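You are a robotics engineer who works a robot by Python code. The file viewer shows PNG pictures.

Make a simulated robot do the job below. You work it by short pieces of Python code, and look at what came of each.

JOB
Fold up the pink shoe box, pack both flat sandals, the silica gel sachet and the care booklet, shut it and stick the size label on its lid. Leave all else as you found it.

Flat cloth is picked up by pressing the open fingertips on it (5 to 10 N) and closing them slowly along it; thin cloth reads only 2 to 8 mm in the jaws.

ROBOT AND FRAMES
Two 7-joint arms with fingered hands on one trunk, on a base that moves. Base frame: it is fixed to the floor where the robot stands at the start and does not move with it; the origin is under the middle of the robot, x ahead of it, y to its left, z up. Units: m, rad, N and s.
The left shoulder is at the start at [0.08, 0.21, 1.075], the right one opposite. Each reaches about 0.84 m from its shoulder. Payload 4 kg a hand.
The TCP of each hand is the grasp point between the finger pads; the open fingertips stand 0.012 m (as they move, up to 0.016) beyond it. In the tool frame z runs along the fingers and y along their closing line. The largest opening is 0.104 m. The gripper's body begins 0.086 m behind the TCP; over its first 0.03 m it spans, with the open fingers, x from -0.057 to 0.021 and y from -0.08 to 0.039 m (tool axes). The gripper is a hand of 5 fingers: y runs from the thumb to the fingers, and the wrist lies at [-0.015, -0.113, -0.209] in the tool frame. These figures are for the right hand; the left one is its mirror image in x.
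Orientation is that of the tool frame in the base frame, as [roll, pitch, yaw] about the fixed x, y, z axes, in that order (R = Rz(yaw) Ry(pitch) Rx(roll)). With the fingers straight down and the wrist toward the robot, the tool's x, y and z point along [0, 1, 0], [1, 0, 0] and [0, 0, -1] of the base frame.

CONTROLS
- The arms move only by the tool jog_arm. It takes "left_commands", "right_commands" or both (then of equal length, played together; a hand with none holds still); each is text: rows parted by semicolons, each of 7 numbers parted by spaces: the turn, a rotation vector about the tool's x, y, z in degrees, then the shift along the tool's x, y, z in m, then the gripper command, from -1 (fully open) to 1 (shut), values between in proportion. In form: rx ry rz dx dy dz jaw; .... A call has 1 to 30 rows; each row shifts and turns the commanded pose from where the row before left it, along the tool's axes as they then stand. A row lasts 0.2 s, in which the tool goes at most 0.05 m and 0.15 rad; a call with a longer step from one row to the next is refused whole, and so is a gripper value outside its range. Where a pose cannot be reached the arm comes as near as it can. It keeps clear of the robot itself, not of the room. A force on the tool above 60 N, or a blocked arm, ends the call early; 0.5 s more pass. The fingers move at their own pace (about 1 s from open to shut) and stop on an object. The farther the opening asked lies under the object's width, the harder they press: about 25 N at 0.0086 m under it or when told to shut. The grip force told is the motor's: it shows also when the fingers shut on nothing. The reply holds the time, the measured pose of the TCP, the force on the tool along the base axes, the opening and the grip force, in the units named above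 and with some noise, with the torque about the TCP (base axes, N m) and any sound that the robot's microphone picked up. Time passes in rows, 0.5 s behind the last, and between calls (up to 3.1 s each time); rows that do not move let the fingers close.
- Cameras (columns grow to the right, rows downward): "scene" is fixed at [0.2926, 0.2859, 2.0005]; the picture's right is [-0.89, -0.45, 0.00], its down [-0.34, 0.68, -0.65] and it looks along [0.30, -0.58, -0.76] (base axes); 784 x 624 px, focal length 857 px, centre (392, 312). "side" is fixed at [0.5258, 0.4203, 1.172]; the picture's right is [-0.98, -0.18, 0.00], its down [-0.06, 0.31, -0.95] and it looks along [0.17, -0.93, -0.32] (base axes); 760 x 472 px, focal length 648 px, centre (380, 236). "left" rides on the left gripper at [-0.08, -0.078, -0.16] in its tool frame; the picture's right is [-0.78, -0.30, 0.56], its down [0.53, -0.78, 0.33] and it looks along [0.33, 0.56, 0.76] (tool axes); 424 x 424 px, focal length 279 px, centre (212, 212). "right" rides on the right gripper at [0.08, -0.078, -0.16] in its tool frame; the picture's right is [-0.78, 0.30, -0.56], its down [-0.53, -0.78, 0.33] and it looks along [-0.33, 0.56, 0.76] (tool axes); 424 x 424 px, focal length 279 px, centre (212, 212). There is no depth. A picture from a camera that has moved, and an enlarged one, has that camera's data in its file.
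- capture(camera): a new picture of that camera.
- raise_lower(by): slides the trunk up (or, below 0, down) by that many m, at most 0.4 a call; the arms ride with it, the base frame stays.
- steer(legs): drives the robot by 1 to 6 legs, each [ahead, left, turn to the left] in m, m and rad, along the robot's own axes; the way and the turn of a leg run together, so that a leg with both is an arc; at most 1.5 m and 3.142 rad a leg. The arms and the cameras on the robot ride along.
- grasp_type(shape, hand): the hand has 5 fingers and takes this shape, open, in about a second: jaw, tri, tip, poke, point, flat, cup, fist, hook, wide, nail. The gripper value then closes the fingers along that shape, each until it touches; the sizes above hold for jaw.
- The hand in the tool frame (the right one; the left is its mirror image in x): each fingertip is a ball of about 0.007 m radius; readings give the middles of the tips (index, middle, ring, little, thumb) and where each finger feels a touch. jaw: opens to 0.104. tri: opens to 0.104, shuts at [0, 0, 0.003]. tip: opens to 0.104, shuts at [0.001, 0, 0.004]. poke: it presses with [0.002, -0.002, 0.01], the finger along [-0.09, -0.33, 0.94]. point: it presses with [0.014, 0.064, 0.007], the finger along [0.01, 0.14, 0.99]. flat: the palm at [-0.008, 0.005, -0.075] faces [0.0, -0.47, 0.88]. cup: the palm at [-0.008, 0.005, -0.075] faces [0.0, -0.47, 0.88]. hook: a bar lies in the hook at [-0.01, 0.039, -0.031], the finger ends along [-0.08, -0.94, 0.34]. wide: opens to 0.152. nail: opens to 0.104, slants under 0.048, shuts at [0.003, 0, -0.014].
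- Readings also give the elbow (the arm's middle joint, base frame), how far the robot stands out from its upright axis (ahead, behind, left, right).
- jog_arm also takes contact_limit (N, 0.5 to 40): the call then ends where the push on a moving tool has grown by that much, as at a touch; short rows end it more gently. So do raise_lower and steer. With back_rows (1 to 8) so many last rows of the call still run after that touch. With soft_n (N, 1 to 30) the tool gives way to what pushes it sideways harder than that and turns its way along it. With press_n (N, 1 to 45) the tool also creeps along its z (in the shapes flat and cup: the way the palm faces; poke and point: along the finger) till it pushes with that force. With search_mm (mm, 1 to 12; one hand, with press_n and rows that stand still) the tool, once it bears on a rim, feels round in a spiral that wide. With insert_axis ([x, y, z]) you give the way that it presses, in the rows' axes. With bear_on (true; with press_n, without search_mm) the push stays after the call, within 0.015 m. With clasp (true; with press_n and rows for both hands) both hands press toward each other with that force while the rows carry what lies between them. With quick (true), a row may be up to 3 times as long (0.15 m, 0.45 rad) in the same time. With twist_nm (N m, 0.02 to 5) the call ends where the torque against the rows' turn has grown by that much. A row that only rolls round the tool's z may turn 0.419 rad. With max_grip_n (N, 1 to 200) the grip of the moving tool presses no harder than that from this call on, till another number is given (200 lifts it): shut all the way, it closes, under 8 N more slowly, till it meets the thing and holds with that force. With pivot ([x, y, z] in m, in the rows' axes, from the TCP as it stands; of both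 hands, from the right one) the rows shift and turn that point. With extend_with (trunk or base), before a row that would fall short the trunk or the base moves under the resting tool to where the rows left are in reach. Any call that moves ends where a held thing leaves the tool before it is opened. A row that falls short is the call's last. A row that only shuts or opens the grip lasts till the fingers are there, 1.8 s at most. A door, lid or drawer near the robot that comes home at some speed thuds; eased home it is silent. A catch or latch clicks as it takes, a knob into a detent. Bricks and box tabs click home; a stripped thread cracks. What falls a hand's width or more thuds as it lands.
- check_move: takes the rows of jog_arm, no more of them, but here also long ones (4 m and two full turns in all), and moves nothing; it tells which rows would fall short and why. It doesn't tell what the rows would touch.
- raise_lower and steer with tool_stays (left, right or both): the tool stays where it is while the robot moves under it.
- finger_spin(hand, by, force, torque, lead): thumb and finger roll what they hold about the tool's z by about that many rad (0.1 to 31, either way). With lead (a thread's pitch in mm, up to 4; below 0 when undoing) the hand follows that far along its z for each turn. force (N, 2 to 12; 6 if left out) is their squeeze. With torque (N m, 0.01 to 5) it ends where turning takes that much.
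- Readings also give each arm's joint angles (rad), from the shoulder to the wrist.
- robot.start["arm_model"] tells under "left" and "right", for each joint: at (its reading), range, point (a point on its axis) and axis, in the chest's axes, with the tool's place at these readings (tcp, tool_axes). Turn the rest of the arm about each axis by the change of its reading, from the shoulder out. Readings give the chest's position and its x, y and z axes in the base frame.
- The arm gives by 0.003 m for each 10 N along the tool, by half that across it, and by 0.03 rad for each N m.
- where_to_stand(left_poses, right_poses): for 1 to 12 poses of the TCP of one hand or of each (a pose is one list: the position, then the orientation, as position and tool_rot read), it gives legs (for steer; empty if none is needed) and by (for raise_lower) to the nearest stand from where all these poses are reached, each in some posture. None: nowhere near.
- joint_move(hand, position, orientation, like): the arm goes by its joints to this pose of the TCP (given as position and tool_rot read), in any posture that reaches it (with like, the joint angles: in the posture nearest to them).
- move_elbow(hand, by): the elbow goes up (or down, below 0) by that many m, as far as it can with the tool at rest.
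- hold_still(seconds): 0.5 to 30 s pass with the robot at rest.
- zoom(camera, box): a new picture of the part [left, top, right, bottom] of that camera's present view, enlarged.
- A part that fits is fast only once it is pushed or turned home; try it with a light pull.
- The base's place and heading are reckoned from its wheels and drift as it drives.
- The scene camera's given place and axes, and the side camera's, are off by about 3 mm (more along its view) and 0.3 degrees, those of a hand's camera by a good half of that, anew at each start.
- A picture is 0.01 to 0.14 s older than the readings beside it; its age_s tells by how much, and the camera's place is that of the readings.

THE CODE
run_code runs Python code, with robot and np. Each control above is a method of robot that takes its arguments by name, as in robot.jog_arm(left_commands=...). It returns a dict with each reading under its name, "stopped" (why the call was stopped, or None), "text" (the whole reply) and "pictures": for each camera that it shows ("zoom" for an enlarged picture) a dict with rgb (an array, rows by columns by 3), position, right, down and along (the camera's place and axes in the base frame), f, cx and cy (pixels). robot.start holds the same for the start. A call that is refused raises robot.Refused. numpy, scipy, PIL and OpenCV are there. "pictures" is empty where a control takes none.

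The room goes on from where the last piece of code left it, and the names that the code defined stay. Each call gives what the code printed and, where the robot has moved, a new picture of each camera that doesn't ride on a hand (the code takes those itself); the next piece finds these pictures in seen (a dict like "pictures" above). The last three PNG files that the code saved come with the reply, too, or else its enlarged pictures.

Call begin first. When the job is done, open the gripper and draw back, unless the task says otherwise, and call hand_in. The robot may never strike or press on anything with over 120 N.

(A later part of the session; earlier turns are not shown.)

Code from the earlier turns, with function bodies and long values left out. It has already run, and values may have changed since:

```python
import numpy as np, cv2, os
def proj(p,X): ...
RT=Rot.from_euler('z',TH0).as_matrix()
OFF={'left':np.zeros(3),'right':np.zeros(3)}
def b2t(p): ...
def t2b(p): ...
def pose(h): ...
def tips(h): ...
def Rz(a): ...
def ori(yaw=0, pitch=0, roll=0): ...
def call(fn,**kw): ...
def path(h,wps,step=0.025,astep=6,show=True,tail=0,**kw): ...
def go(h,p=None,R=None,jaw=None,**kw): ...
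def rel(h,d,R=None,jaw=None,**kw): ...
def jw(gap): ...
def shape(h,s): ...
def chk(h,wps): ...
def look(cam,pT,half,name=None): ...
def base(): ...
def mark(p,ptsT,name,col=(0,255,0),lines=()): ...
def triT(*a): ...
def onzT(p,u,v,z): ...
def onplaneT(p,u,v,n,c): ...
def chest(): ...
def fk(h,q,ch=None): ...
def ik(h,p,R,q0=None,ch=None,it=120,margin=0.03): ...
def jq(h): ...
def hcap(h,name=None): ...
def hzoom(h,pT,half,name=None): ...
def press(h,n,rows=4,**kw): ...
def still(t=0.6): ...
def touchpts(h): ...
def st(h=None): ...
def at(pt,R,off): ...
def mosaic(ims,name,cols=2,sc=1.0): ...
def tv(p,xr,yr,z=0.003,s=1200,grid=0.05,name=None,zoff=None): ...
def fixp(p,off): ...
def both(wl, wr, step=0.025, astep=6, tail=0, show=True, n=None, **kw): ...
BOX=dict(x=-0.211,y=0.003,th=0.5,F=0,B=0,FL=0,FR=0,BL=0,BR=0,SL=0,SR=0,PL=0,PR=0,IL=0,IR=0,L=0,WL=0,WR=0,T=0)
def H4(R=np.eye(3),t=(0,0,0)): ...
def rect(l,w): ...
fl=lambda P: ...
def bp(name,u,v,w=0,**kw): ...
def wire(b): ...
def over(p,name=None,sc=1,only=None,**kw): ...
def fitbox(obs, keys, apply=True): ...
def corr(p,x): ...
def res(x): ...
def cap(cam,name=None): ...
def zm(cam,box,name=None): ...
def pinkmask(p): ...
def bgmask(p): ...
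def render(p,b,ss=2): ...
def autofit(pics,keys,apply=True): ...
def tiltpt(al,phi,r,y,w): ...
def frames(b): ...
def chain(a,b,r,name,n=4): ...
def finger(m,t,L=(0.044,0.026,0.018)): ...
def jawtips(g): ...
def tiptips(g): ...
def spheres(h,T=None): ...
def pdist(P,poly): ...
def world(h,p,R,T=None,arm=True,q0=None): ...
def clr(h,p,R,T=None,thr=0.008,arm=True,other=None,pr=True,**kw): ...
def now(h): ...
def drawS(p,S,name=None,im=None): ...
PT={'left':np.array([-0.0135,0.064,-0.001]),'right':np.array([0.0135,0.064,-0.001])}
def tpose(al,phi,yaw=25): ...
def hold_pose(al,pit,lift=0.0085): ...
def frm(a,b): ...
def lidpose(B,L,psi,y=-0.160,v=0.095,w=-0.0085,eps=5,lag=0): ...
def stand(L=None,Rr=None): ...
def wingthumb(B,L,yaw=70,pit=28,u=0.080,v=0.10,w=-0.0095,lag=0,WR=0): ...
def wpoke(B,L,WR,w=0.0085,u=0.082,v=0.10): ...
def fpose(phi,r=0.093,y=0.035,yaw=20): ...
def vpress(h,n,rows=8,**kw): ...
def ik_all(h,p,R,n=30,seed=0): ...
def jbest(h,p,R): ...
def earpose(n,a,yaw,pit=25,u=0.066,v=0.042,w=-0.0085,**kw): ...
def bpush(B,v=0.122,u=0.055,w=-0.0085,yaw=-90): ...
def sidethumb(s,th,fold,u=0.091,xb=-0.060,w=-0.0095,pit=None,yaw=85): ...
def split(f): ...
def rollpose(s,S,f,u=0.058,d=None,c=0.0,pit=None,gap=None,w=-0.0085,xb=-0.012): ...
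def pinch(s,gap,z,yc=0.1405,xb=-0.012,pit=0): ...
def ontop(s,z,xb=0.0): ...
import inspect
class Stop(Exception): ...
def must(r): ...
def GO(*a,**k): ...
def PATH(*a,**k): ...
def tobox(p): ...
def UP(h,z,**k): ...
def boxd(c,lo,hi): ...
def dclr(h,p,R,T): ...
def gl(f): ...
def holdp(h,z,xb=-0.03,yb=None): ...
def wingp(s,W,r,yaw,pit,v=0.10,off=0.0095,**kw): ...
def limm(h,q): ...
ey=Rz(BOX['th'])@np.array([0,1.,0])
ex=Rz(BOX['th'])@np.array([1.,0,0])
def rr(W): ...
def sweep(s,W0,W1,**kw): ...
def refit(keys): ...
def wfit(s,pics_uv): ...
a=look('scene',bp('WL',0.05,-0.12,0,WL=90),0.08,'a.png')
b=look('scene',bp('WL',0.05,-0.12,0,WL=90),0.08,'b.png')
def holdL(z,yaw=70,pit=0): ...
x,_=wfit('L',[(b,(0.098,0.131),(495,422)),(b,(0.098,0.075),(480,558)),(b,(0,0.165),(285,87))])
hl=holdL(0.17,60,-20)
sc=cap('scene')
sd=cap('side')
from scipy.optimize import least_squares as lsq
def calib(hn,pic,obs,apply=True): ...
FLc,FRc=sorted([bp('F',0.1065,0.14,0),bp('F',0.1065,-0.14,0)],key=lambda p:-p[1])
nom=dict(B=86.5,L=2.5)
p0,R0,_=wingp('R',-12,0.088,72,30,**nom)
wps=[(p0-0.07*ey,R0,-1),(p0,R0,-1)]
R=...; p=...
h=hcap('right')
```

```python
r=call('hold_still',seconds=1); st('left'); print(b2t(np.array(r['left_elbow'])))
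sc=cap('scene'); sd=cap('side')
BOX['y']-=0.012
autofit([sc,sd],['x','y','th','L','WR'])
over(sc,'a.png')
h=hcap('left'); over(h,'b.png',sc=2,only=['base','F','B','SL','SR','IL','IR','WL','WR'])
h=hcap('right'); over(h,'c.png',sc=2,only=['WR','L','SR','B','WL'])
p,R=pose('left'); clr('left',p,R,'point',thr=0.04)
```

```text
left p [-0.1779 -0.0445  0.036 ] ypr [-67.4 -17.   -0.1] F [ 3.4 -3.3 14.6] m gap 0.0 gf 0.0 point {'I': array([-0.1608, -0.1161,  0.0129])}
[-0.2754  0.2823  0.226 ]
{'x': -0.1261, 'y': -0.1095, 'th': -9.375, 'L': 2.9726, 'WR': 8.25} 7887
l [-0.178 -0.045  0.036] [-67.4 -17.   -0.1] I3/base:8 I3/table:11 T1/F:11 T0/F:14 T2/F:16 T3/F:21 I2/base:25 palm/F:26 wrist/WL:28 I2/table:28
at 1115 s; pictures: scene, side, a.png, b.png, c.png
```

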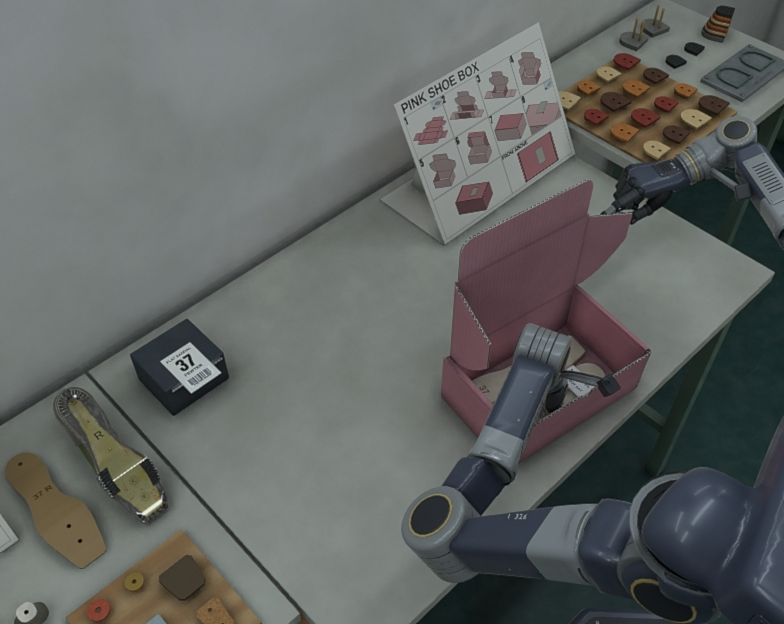

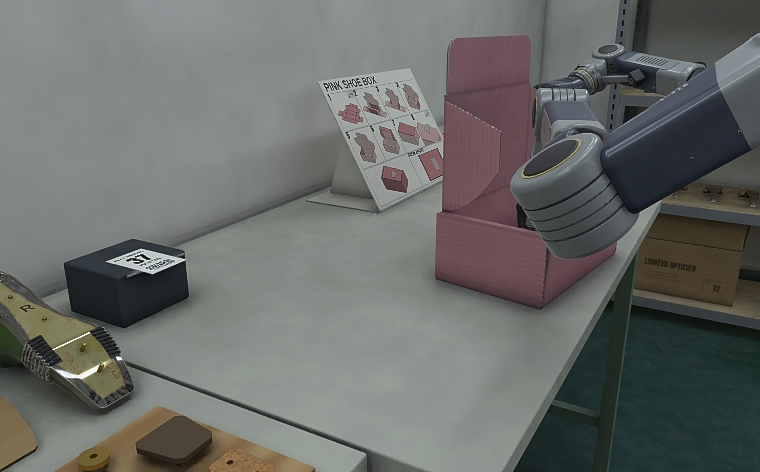

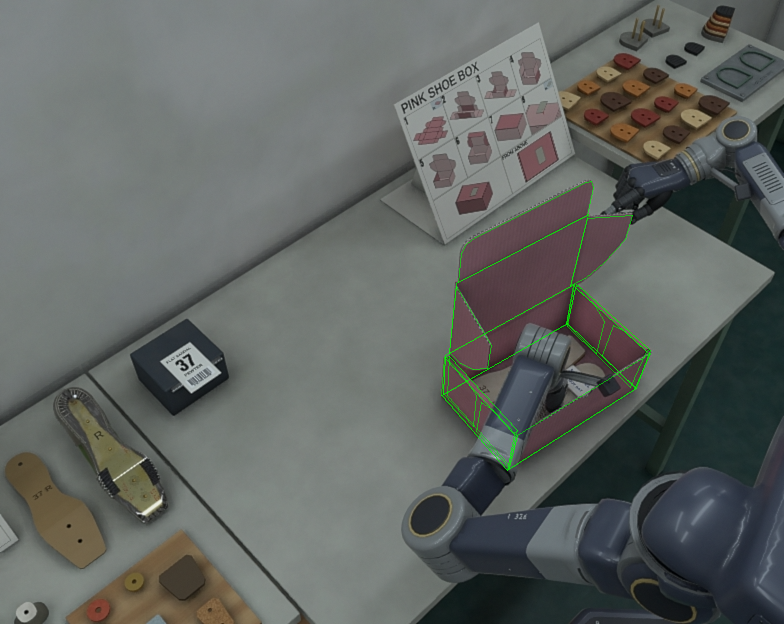

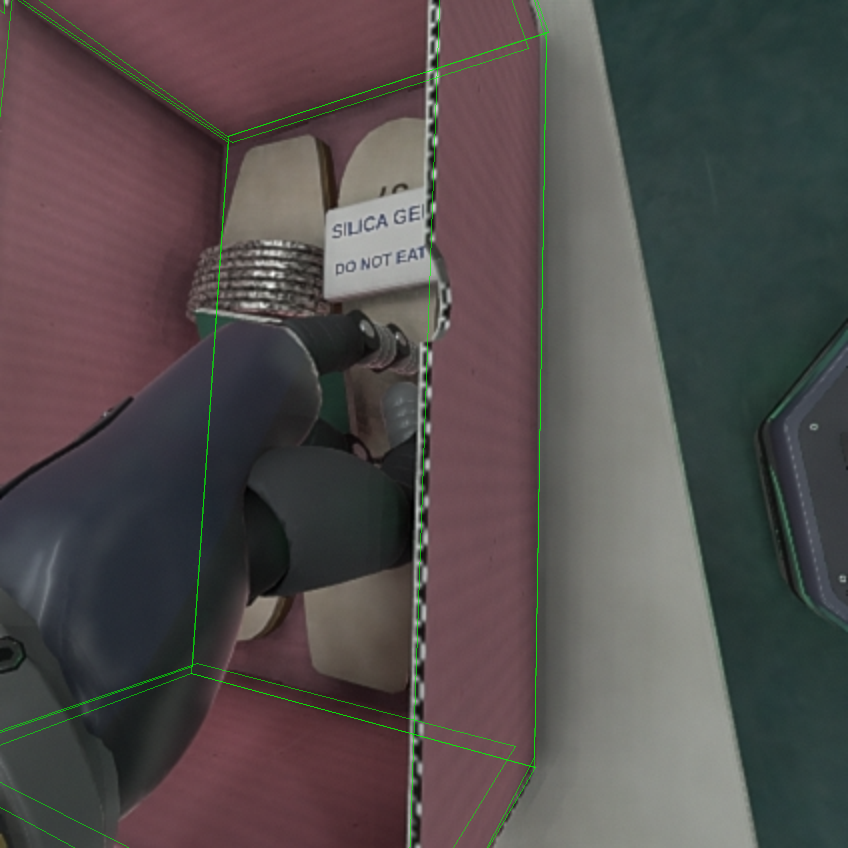

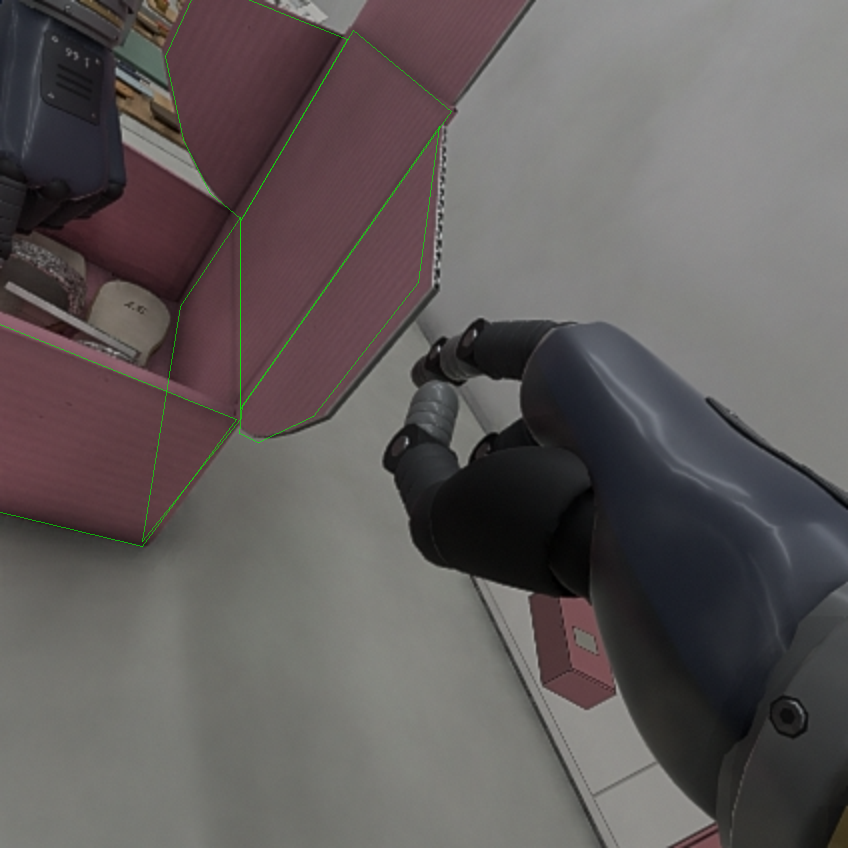

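```python
BOX['WR']=5
ey=Rz(BOX['th'])@np.array([0,1.,0]); ex=Rz(BOX['th'])@np.array([1.,0,0])
nom=dict(B=86.5,L=2.0)
GO('right',*wingp('R',-10,0.086,72,30,**nom),step=0.008)
r=sweep('R',-10,45,**nom)
a=look('scene',bp('WR',0.05,0.1,0,WR=60),0.1,'a.png')
r=sweep('R',45,82,**nom)
b=look('scene',bp('WR',0.05,0.1,0,WR=90),0.1,'b.png')
h=hcap('right','c.png'); st('left'); print(tobox(tips('right')[0]))
```

```text
right p [-0.0544 -0.3944  0.174 ] ypr [62.9 30.2  0.3] F [ 1.2  0.1 -0.1]  gap 0.0 gf 0.2 point 
right p [-0.1238 -0.367   0.175 ] ypr [62.4 30.1 -0.1] F [ 0.7 -1.5  0. ] m gap 0.0962 gf 0.0 point {'I': array([-0.1142, -0.3073,  0.2049])}
right p [-0.1437 -0.3176  0.1769] ypr [62.5 29.9  0.1] F [-0.3 -2.   0.4] m gap 0.0 gf 0.1 point {'I': array([-0.1322, -0.2545,  0.206 ])}
left p [-0.1801 -0.0448  0.038 ] ypr [-67.8 -17.2  -0.2] F [ 1.5 -2.8 16. ] m gap 0.0 gf 0.2 point {'I': array([-0.1661, -0.1087,  0.013 ])}
[ 0.0198 -0.152   0.2085]
at 1123 s; pictures: scene, side, a.png, b.png, c.png
```

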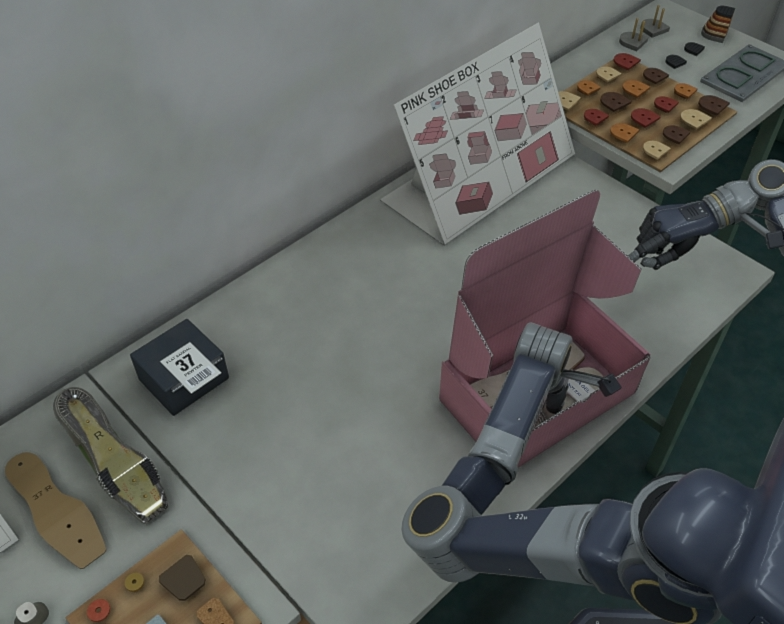

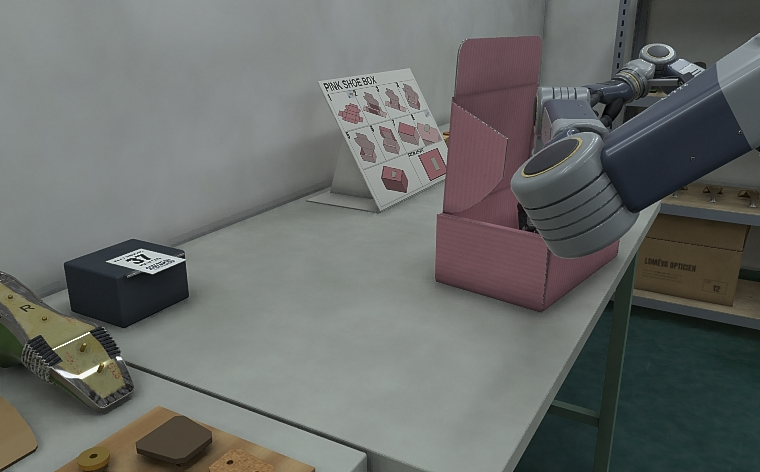

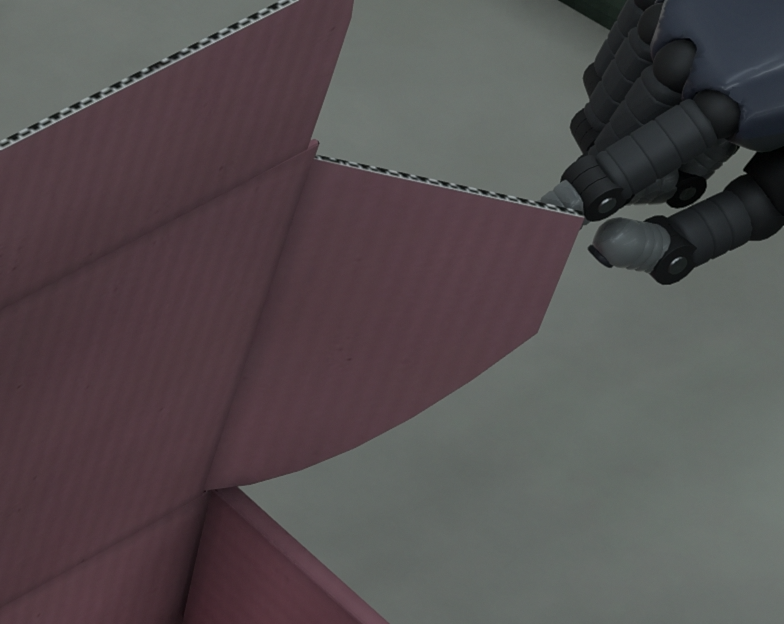

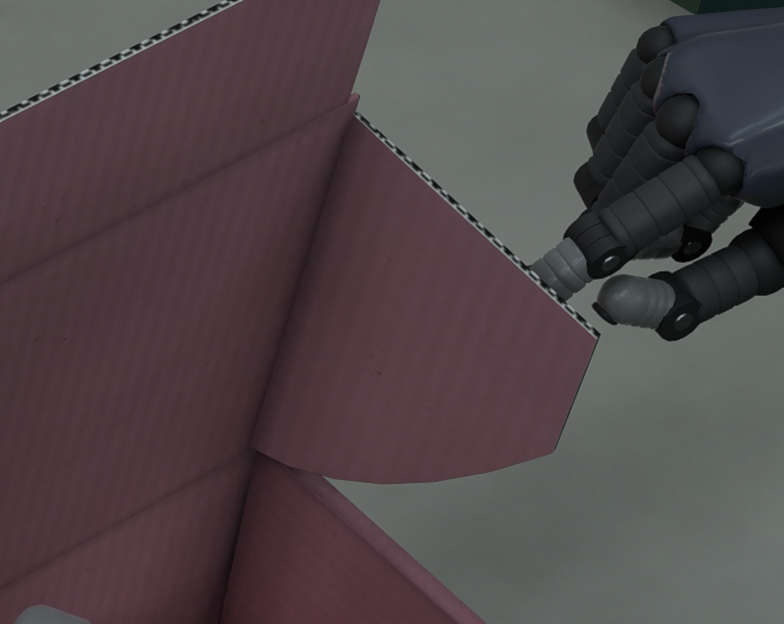

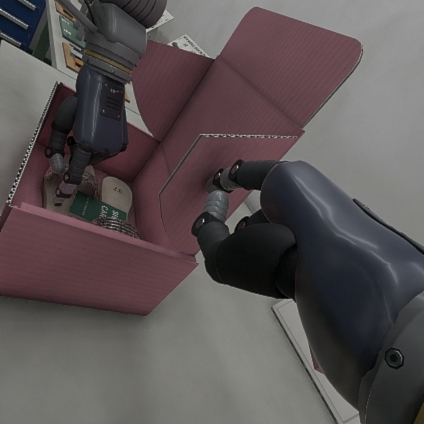

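```python
sc=cap('scene'); sd=cap('side')
BOX.update(WR=70,L=7,B=88)
autofit([sc,sd],['x','y','th','L','WR'])
x,res_=wfit('R',[(b,(0.098,0.131),(599,337)),(b,(0.098,0.075),(553,451)),(b,(0,0.165),(355,114))]); print(x,res_)
BOX.update(WR=x[0],L=x[1])
ey=Rz(BOX['th'])@np.array([0,1.,0]); ex=Rz(BOX['th'])@np.array([1.,0,0])
tp=tobox(tips('right')[0]); print(tp, tobox(bp('WR',0,0.1,0)))
p,R=pose('right')
r=path('right',[(p+0.018*ey-0.001*ex,R,-1),(p+0.038*ey+0.003*ex,R,-1)],step=0.005,tail=3)
b=look('scene',bp('WR',0.05,0.1,0,WR=100),0.1,'b.png')
```

```text
{'x': -0.1301, 'y': -0.1015, 'th': -9.4375, 'L': 7.0, 'WR': 72.0} 8215
[69.414   7.3382] [ 0.9  1.8 -2.7 -3.  -6.4  7.3]
[ 0.0253 -0.1592  0.2085] [ 0.0829 -0.131   0.207 ]
right p [-0.1343 -0.2799  0.1771] ypr [62.5 29.9  0.1] F [-0.3 -2.   0.3] m gap 0.0958 gf 0.1 point {'I': array([-0.1138, -0.2201,  0.2072])}
at 1126 s; pictures: scene, side, b.png
```

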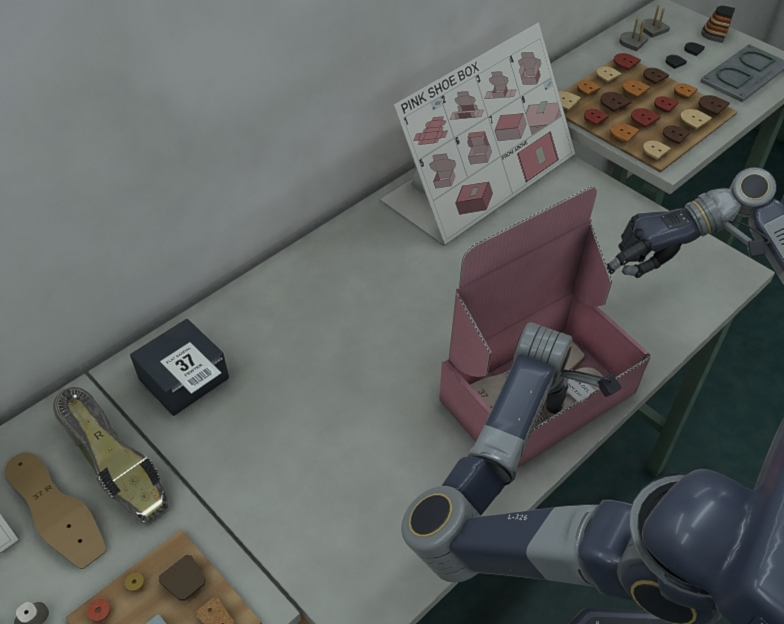

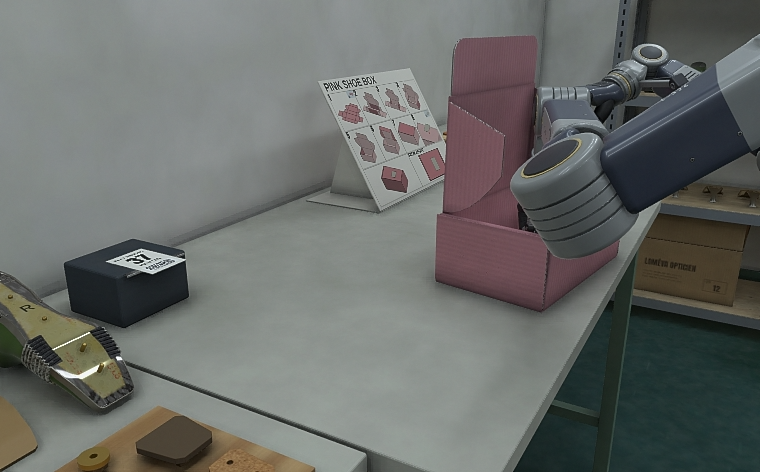

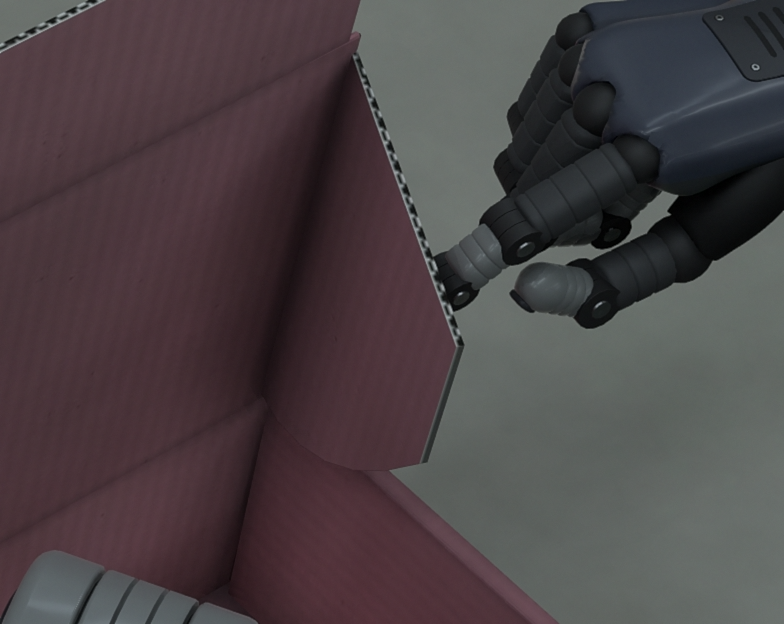

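```python
x,res_=wfit('R',[(b,(0.098,0.131),(460,346)),(b,(0.098,0.075),(424,462)),(b,(0,0.165),(355,55))]); print(x,res_)
dW=np.radians(123-x[0]); Wm=np.radians((123+x[0])/2)
d=0.06*dW*(np.sin(Wm)*ey-np.cos(Wm)*ex)+0.002*ex; print(d)
p,R=pose('right')
r=go('right',p+d,R,-1,step=0.004,tail=3)
b=look('scene',bp('WR',0.05,0.1,0,WR=100),0.1,'b.png')
h=hcap('right','c.png')
```

```text
[106.1431   4.7259] [ 2.8  4.6 -1.1  2.2 -9.6 -0.2]
[0.0118 0.0143 0.    ]
right p [-0.1234 -0.2657  0.1766] ypr [62.7 29.9 -0. ] F [-1.6 -1.9  0.9] m gap 0.0 gf 0.0 point {'I': array([-0.1043, -0.206 ,  0.2059])}
at 1128 s; pictures: scene, side, b.png, c.png
```

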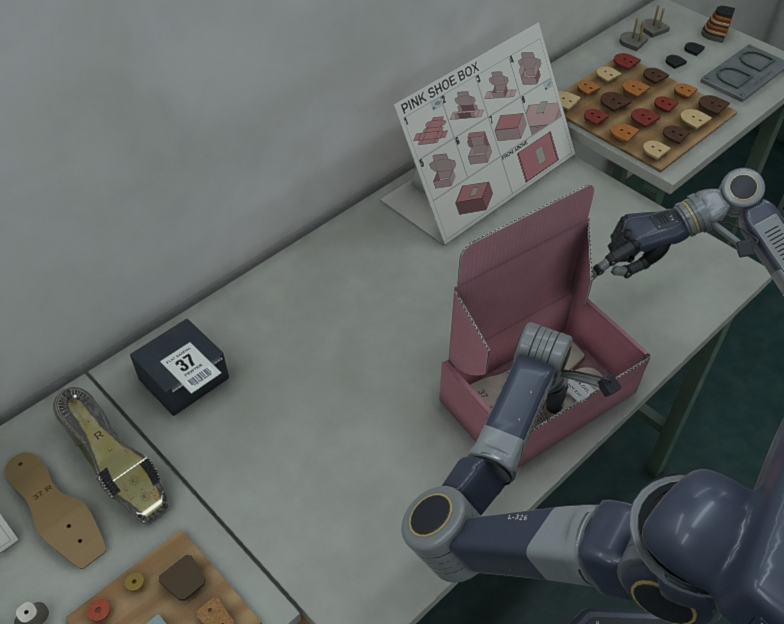

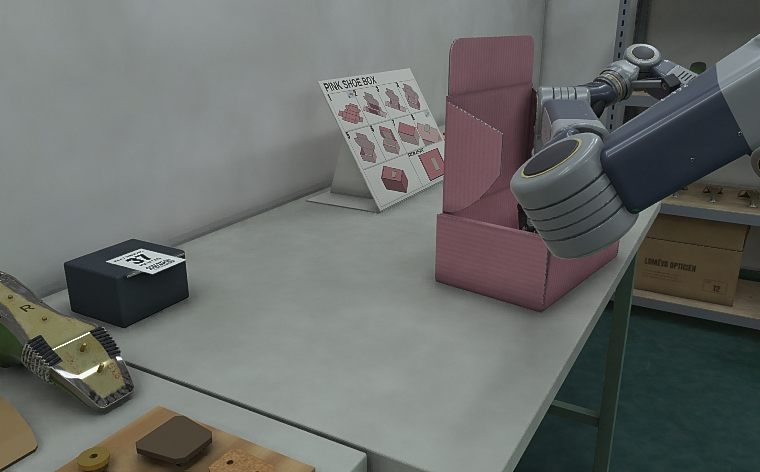

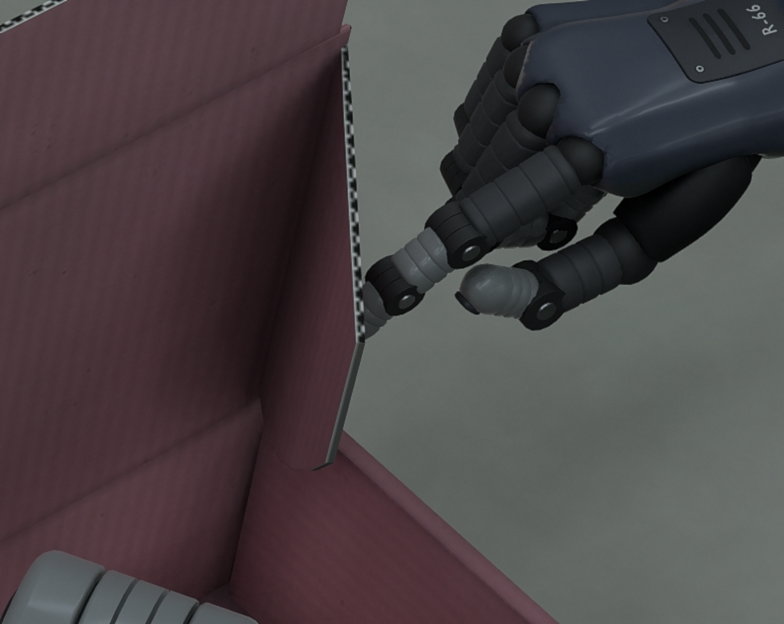

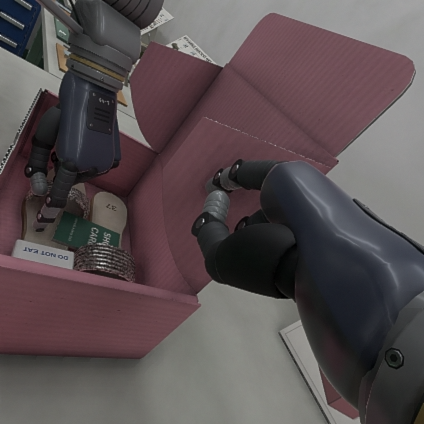

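```python
x,res_=wfit('R',[(b,(0.098,0.131),(361,342)),(b,(0.098,0.075),(329,464)),(b,(0,0.165),(345,48))]); print(x,res_)
pa,R=pose('right')
r=go('right',pa-0.08*ey-0.005*ex,R,-1,step=0.006,tail=3)
b=look('scene',bp('WR',0.05,0.1,0,WR=100),0.1,'b.png')
h=hcap('right','c.png')
```

```text
[124.0527   3.1871] [ 0.8  6.8 -0.8  1.8 -9.  -1.6]
right p [-0.1415 -0.3436  0.1766] ypr [62.5 29.8 -0. ] F [-0.1 -0.3 -0.3] m gap 0.0958 gf 0.0 point
at 1131 s; pictures: scene, side, b.png, c.png
```

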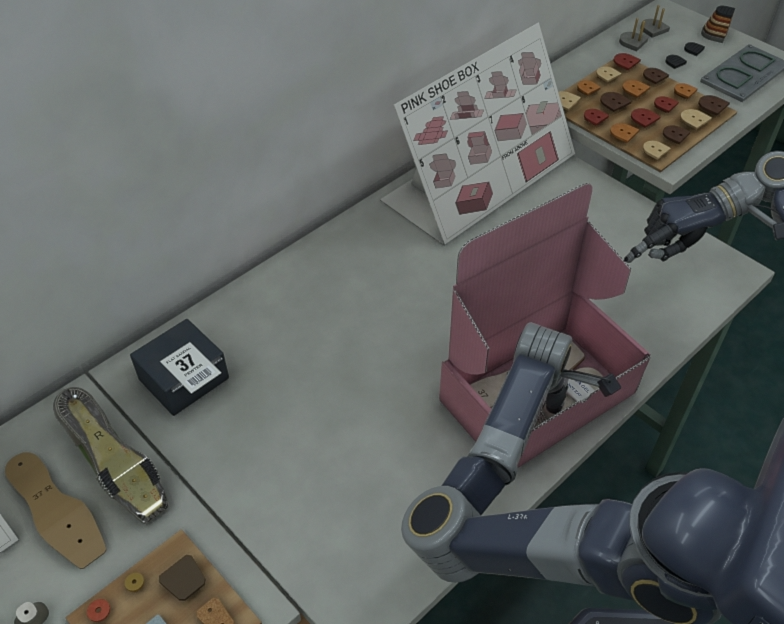

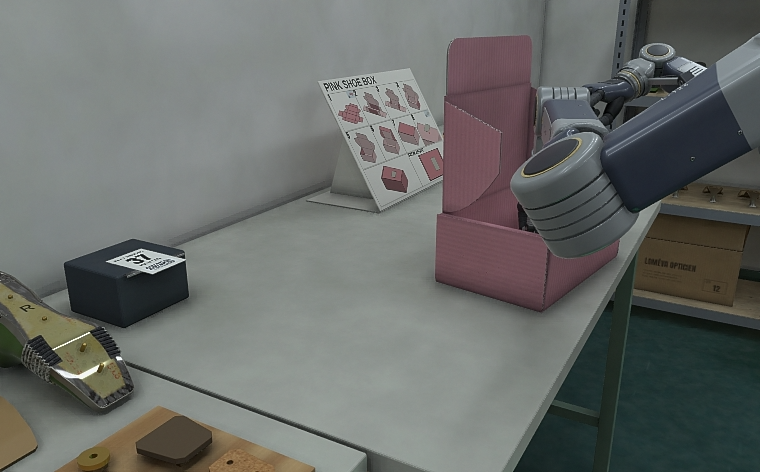

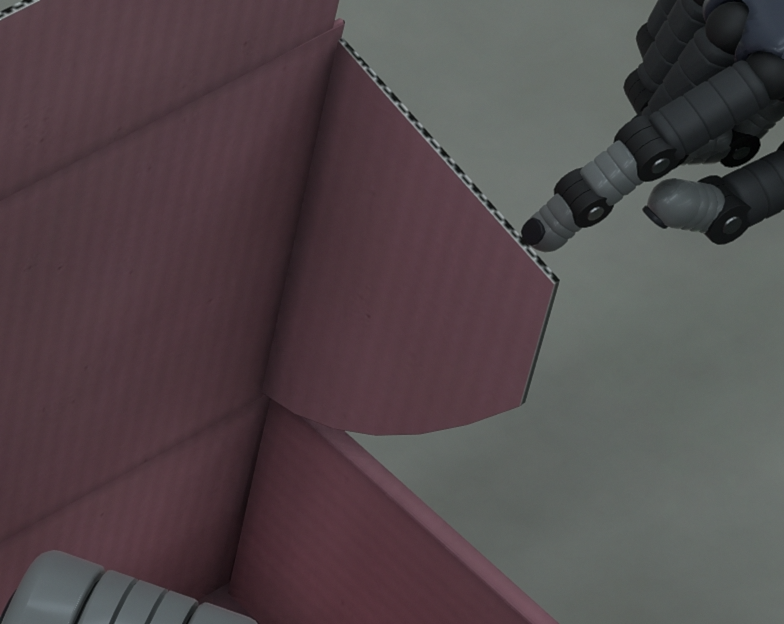

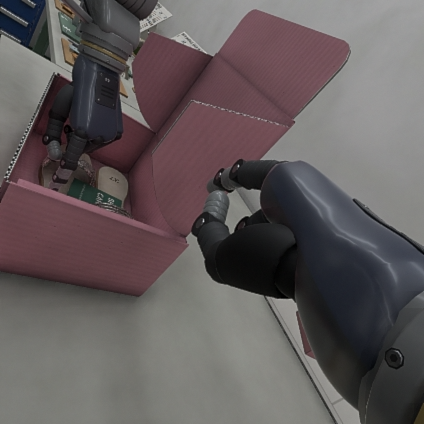

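```python
print(wfit('R',[(b,(0.098,0.131),(557,282)),(b,(0.098,0.075),(524,403)),(b,(0,0.165),(342,41))]))
print(wfit('R',[(h,(0.098,0.131),(192,99)),(h,(0.098,0.075),(154,148)),(h,(0,0.165),(290,127))]))
for uv,uv2 in [((557,282),(192,99)),((524,403),(154,148)),((342,41),(290,127))]:
    X,e=triT((b,*uv),(h,*uv2)); print(tobox(X),e)
```

```text
(array([81.1306,  2.8195]), array([ 3.8,  2.7, -1.8, -0.1, -8.3,  3.5]))
(array([96.8318,  1.0792]), array([-2.4, -0.2, -1.7,  0.8,  0.3,  7.7]))
[-0.0091 -0.1399  0.2442] [0.0, 0.0]
[-0.011  -0.138   0.1923] [0.001, 0.001]
[ 0.0872 -0.1312  0.2768] [0.0007, 0.0007]
at 1131 s; pictures: none, as the robot has not moved
```

```python
BOX.update(WR=85.4,L=2.8)
must(rel('left',np.array([0,0,0.012]),step=0.003))
UP('left',0.2)
PATH('left',[(np.array([-0.25,0.12,0.22]),Rz(BOX['th'])@ori(-60,0),-1),(np.array([-0.27,0.30,0.24]),ori(-30,10),-1)])
sc=cap('scene'); sd=cap('side')
autofit([sc,sd],['x','y','th','B','L','T']); over(sc,'a.png'); over(sd,'b.png')
def flapp(Tf,L,pit,r=0.055,v=0.0,roll=0,B=88,jaw=1):
    R=Rz(BOX['th'])@ori(0,pit,roll)
    return (at(bp('T',r,v,0,B=B,L=L,T=Tf),R,np.array([-0.005,0,0.003])),R,jaw)
TR=[(0,3,8),(10,5,28),(20,7,40),(30,8,50),(45,8,60),(60,8,68),(75,7,75),(90,6,82),(108,5,90)]
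c0,ax0=chest()
for dx in (0,-0.05):
  for dz in (0,0.1,0.2):
    for roll in (0,25):
        q=jq('right'); o=[]
        for Tf,L,pit in TR[::2]:
            p,R,_=flapp(Tf,L,pit,roll=roll); q,e=ik('right',p,R,q0=q,ch=(c0+[dx,0,dz],ax0)); o.append('%.3f/%.2f'%(e,limm('right',q)))
        print(dx,dz,roll,o)
```

```text
left p [-0.1789 -0.0401  0.0408] ypr [-67.6 -19.9  -0. ] F [-0.2  0.2 -0.1]  gap 0.0958 gf 0.1 point 
left p [-0.1804 -0.0386  0.202 ] ypr [-67.6 -19.9  -0. ] F [-0.1  0.5 -0.5]  gap 0.0958 gf 0.1 point 
left p [-0.2705  0.3009  0.2402] ypr [-30.   10.1  -0.2] F [0.  0.  0.1]  gap 0.0958 gf 0.1 point 
{'x': -0.1301, 'y': -0.1005, 'th': -9.3125, 'B': 88.0, 'L': 2.8, 'T': 0.0} 8343
0 0 0 ['0.000/0.14', '0.000/0.19', '0.000/0.11', '0.000/0.03', '0.000/0.03']
0 0 25 ['0.000/0.49', '0.000/0.30', '0.000/0.27', '0.000/0.07', '0.000/0.33']
0 0.1 0 ['0.000/0.22', '0.000/0.43', '0.000/0.48', '0.000/0.36', '0.000/0.26']
0 0.1 25 ['0.000/0.59', '0.000/0.39', '0.000/0.03', '0.000/0.14', '0.000/0.28']
0 0.2 0 ['0.000/0.44', '0.000/0.64', '0.000/0.28', '0.000/0.27', '0.000/0.48']
0 0.2 25 ['0.000/0.73', '0.000/0.60', '0.000/0.79', '0.000/0.82', '0.000/0.72']
-0.05 0 0 ['0.000/0.27', '0.000/0.36', '0.000/0.34', '0.000/0.27', '0.000/0.18']
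-0.05 0 25 ['0.000/0.59', '0.000/0.48', '0.000/0.43', '0.000/0.18', '0.000/0.37']
-0.05 0.1 0 ['0.000/0.35', '0.000/0.56', '0.000/0.66', '0.000/0.57', '0.000/0.41']
-0.05 0.1 25 ['0.000/0.70', '0.000/0.55', '0.000/0.03', '0.000/0.34', '0.000/0.19']
-0.05 0.2 0 ['0.000/0.54', '0.000/0.79', '0.000/0.60', '0.000/0.66', '0.000/0.44']
-0.05 0.2 25 ['0.000/0.89', '0.000/0.69', '0.000/0.92', '0.000/1.01', '0.000/0.72']
at 1138 s; pictures: scene, side, a.png, b.png
```

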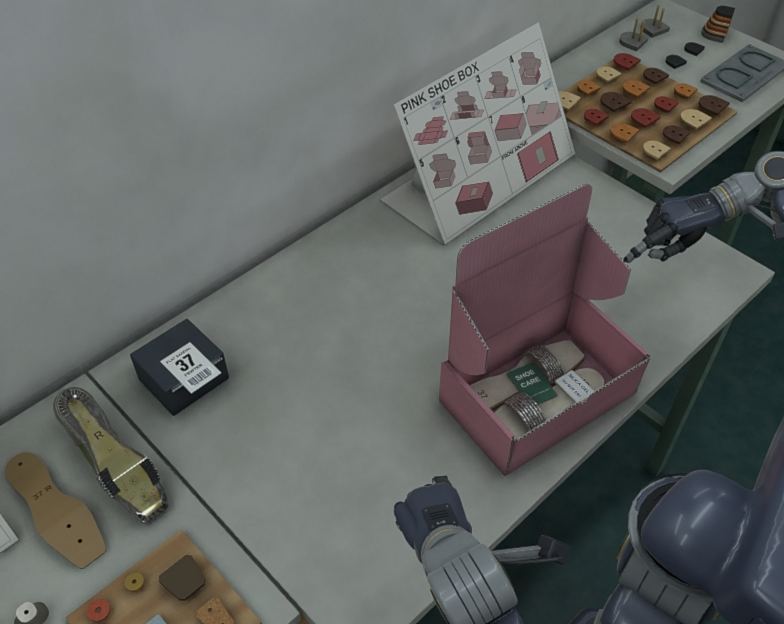

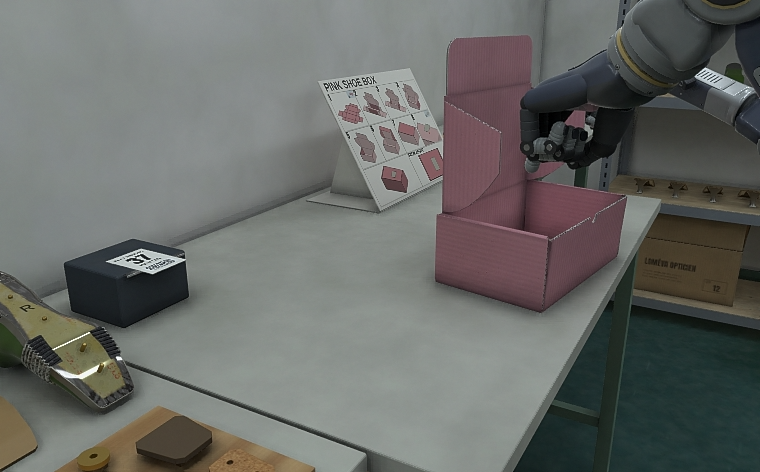

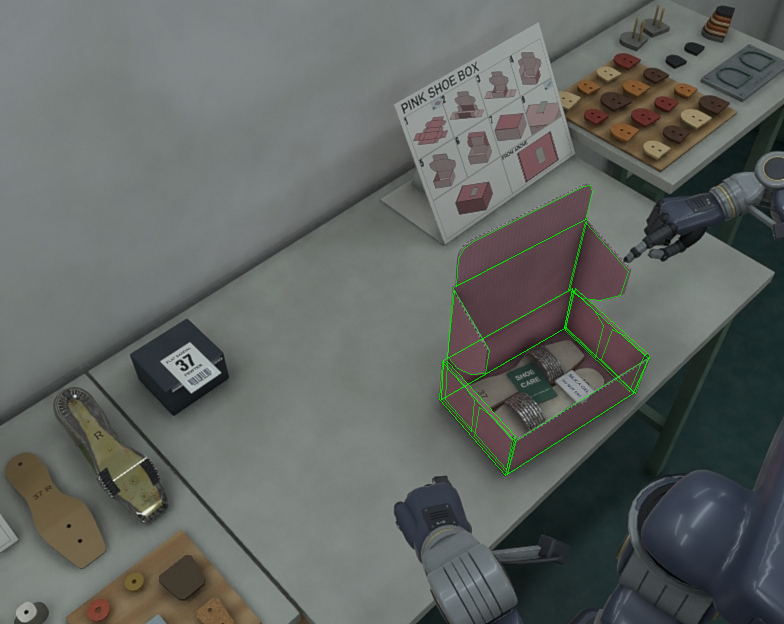

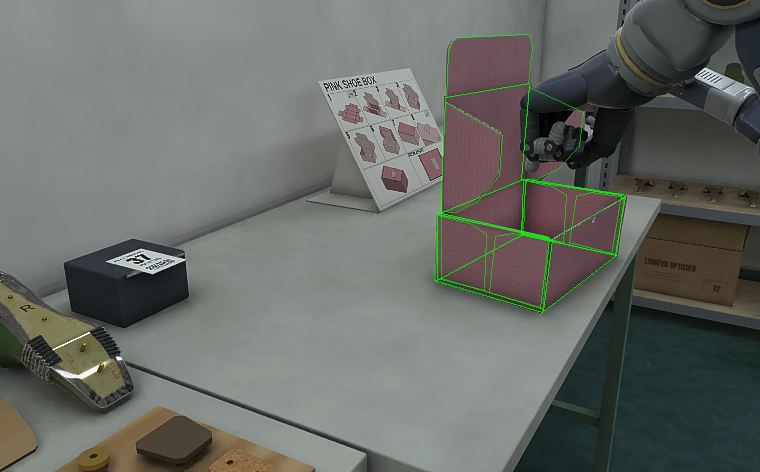

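```python
GO('right',np.array([-0.2,-0.40,0.24]),ori(30,15),-1)
must(call('steer',legs=[[-0.045,0,0]]))
must(call('raise_lower',by=0.15))
shape('right','jaw')
print(base()); st('left'); st('right')
p0,R0,_=flapp(0,2.8,8)
pre=[(np.array([-0.15,-0.2,0.42]),Rz(BOX['th'])@ori(0,10),jw(0.05)),(p0+[-0.008,0,0.06],R0,jw(0.05))]
wps=[flapp(*t) for t in TR]
print(chk('right',pre+wps)['text'][:60])
for t,w in zip(TR,wps): clr('right',w[0],w[1],jawtips(0.003),thr=0.012,T=None) if False else None
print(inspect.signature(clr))
for (Tf,L,pit),w in zip(TR,wps):
    sv_=dict(BOX); BOX.update(T=Tf,L=L); clr('right',w[0],w[1],jawtips(0.003),thr=0.012); BOX.update(sv_)
```

```text
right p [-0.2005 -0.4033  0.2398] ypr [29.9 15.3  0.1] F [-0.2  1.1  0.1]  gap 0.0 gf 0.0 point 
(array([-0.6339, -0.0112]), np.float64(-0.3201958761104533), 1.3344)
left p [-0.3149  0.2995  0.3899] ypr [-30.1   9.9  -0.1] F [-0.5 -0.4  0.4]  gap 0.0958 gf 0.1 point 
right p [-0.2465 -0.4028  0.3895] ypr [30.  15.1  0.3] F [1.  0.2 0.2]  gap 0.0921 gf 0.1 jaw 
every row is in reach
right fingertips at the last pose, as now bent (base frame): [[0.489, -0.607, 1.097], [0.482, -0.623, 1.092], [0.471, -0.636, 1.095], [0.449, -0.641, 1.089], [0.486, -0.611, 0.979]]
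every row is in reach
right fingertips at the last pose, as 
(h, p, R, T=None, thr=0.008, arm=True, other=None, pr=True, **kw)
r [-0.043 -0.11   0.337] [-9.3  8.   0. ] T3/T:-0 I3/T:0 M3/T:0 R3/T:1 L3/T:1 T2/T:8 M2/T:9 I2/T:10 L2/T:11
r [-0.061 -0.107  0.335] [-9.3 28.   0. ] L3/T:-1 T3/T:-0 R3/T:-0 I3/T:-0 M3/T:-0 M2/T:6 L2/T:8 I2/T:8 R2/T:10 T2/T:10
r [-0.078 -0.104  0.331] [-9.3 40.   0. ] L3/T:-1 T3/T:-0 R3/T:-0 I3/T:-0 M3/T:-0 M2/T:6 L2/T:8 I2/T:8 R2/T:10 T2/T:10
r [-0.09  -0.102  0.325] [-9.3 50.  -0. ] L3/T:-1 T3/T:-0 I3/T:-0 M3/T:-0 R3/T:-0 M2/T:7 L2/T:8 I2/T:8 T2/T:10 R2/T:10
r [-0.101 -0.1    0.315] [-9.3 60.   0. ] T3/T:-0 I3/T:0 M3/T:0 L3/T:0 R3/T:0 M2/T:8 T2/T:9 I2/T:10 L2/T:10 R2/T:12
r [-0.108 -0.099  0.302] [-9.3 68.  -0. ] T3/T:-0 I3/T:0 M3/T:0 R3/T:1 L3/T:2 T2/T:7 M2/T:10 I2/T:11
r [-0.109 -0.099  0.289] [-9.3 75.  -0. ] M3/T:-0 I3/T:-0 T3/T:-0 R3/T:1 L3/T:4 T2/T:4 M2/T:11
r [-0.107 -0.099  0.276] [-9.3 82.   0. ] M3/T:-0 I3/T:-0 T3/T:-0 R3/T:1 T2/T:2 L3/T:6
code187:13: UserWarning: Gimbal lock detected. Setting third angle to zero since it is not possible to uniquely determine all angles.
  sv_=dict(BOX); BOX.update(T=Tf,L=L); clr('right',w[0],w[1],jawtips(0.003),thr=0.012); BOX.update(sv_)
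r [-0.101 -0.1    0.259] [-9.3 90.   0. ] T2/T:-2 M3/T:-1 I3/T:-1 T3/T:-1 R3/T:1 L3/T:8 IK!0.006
at 1145 s; pictures: scene, side
```

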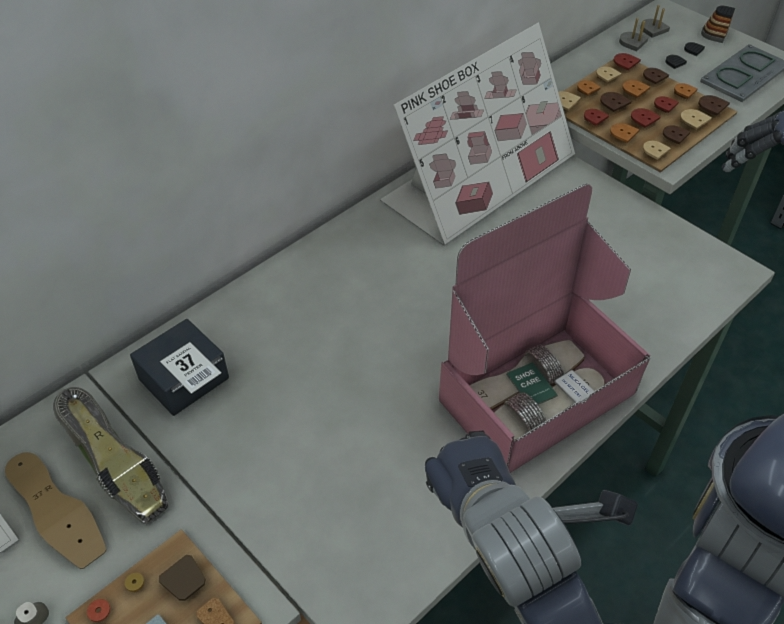

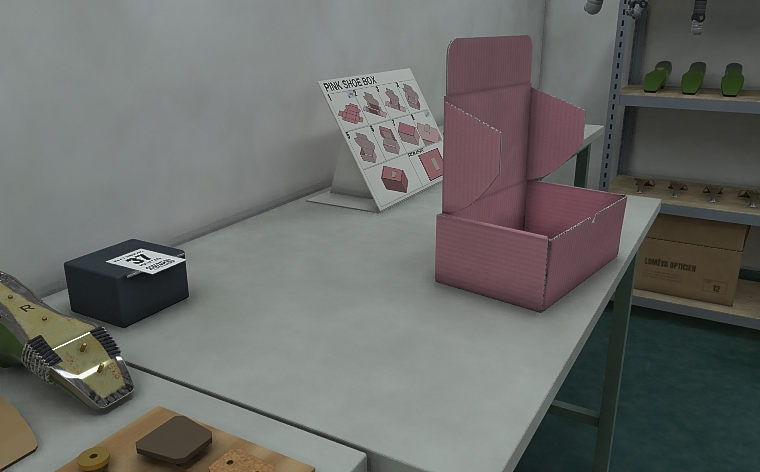

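```python
import warnings; warnings.filterwarnings('ignore')
PATH('right',pre)
h=hcap('right'); over(h,'a.png',sc=2,only=['T','L','F','SL','SR','WL','WR'])
GO('right',p0,R0,jw(0.05),step=0.012,contact_limit=2.5,tail=1)
h=hcap('right'); over(h,'b.png',sc=2,only=['T','L','F','SL','SR','WL','WR'])
c=look('side',p0,0.08,'c.png')
```

```text
right p [-0.0508 -0.1103  0.3942] ypr [-9.4  7.9  0. ] F [ 0.8 -0.4 -0.8]  gap 0.0499 gf 0.0 jaw 
right p [-0.0413 -0.1093  0.3398] ypr [-9.4  7.9  0. ] F [-0.6 -0.  -0.2]  gap 0.0499 gf 0.1 jaw
at 1152 s; pictures: scene, side, a.png, b.png, c.png
```

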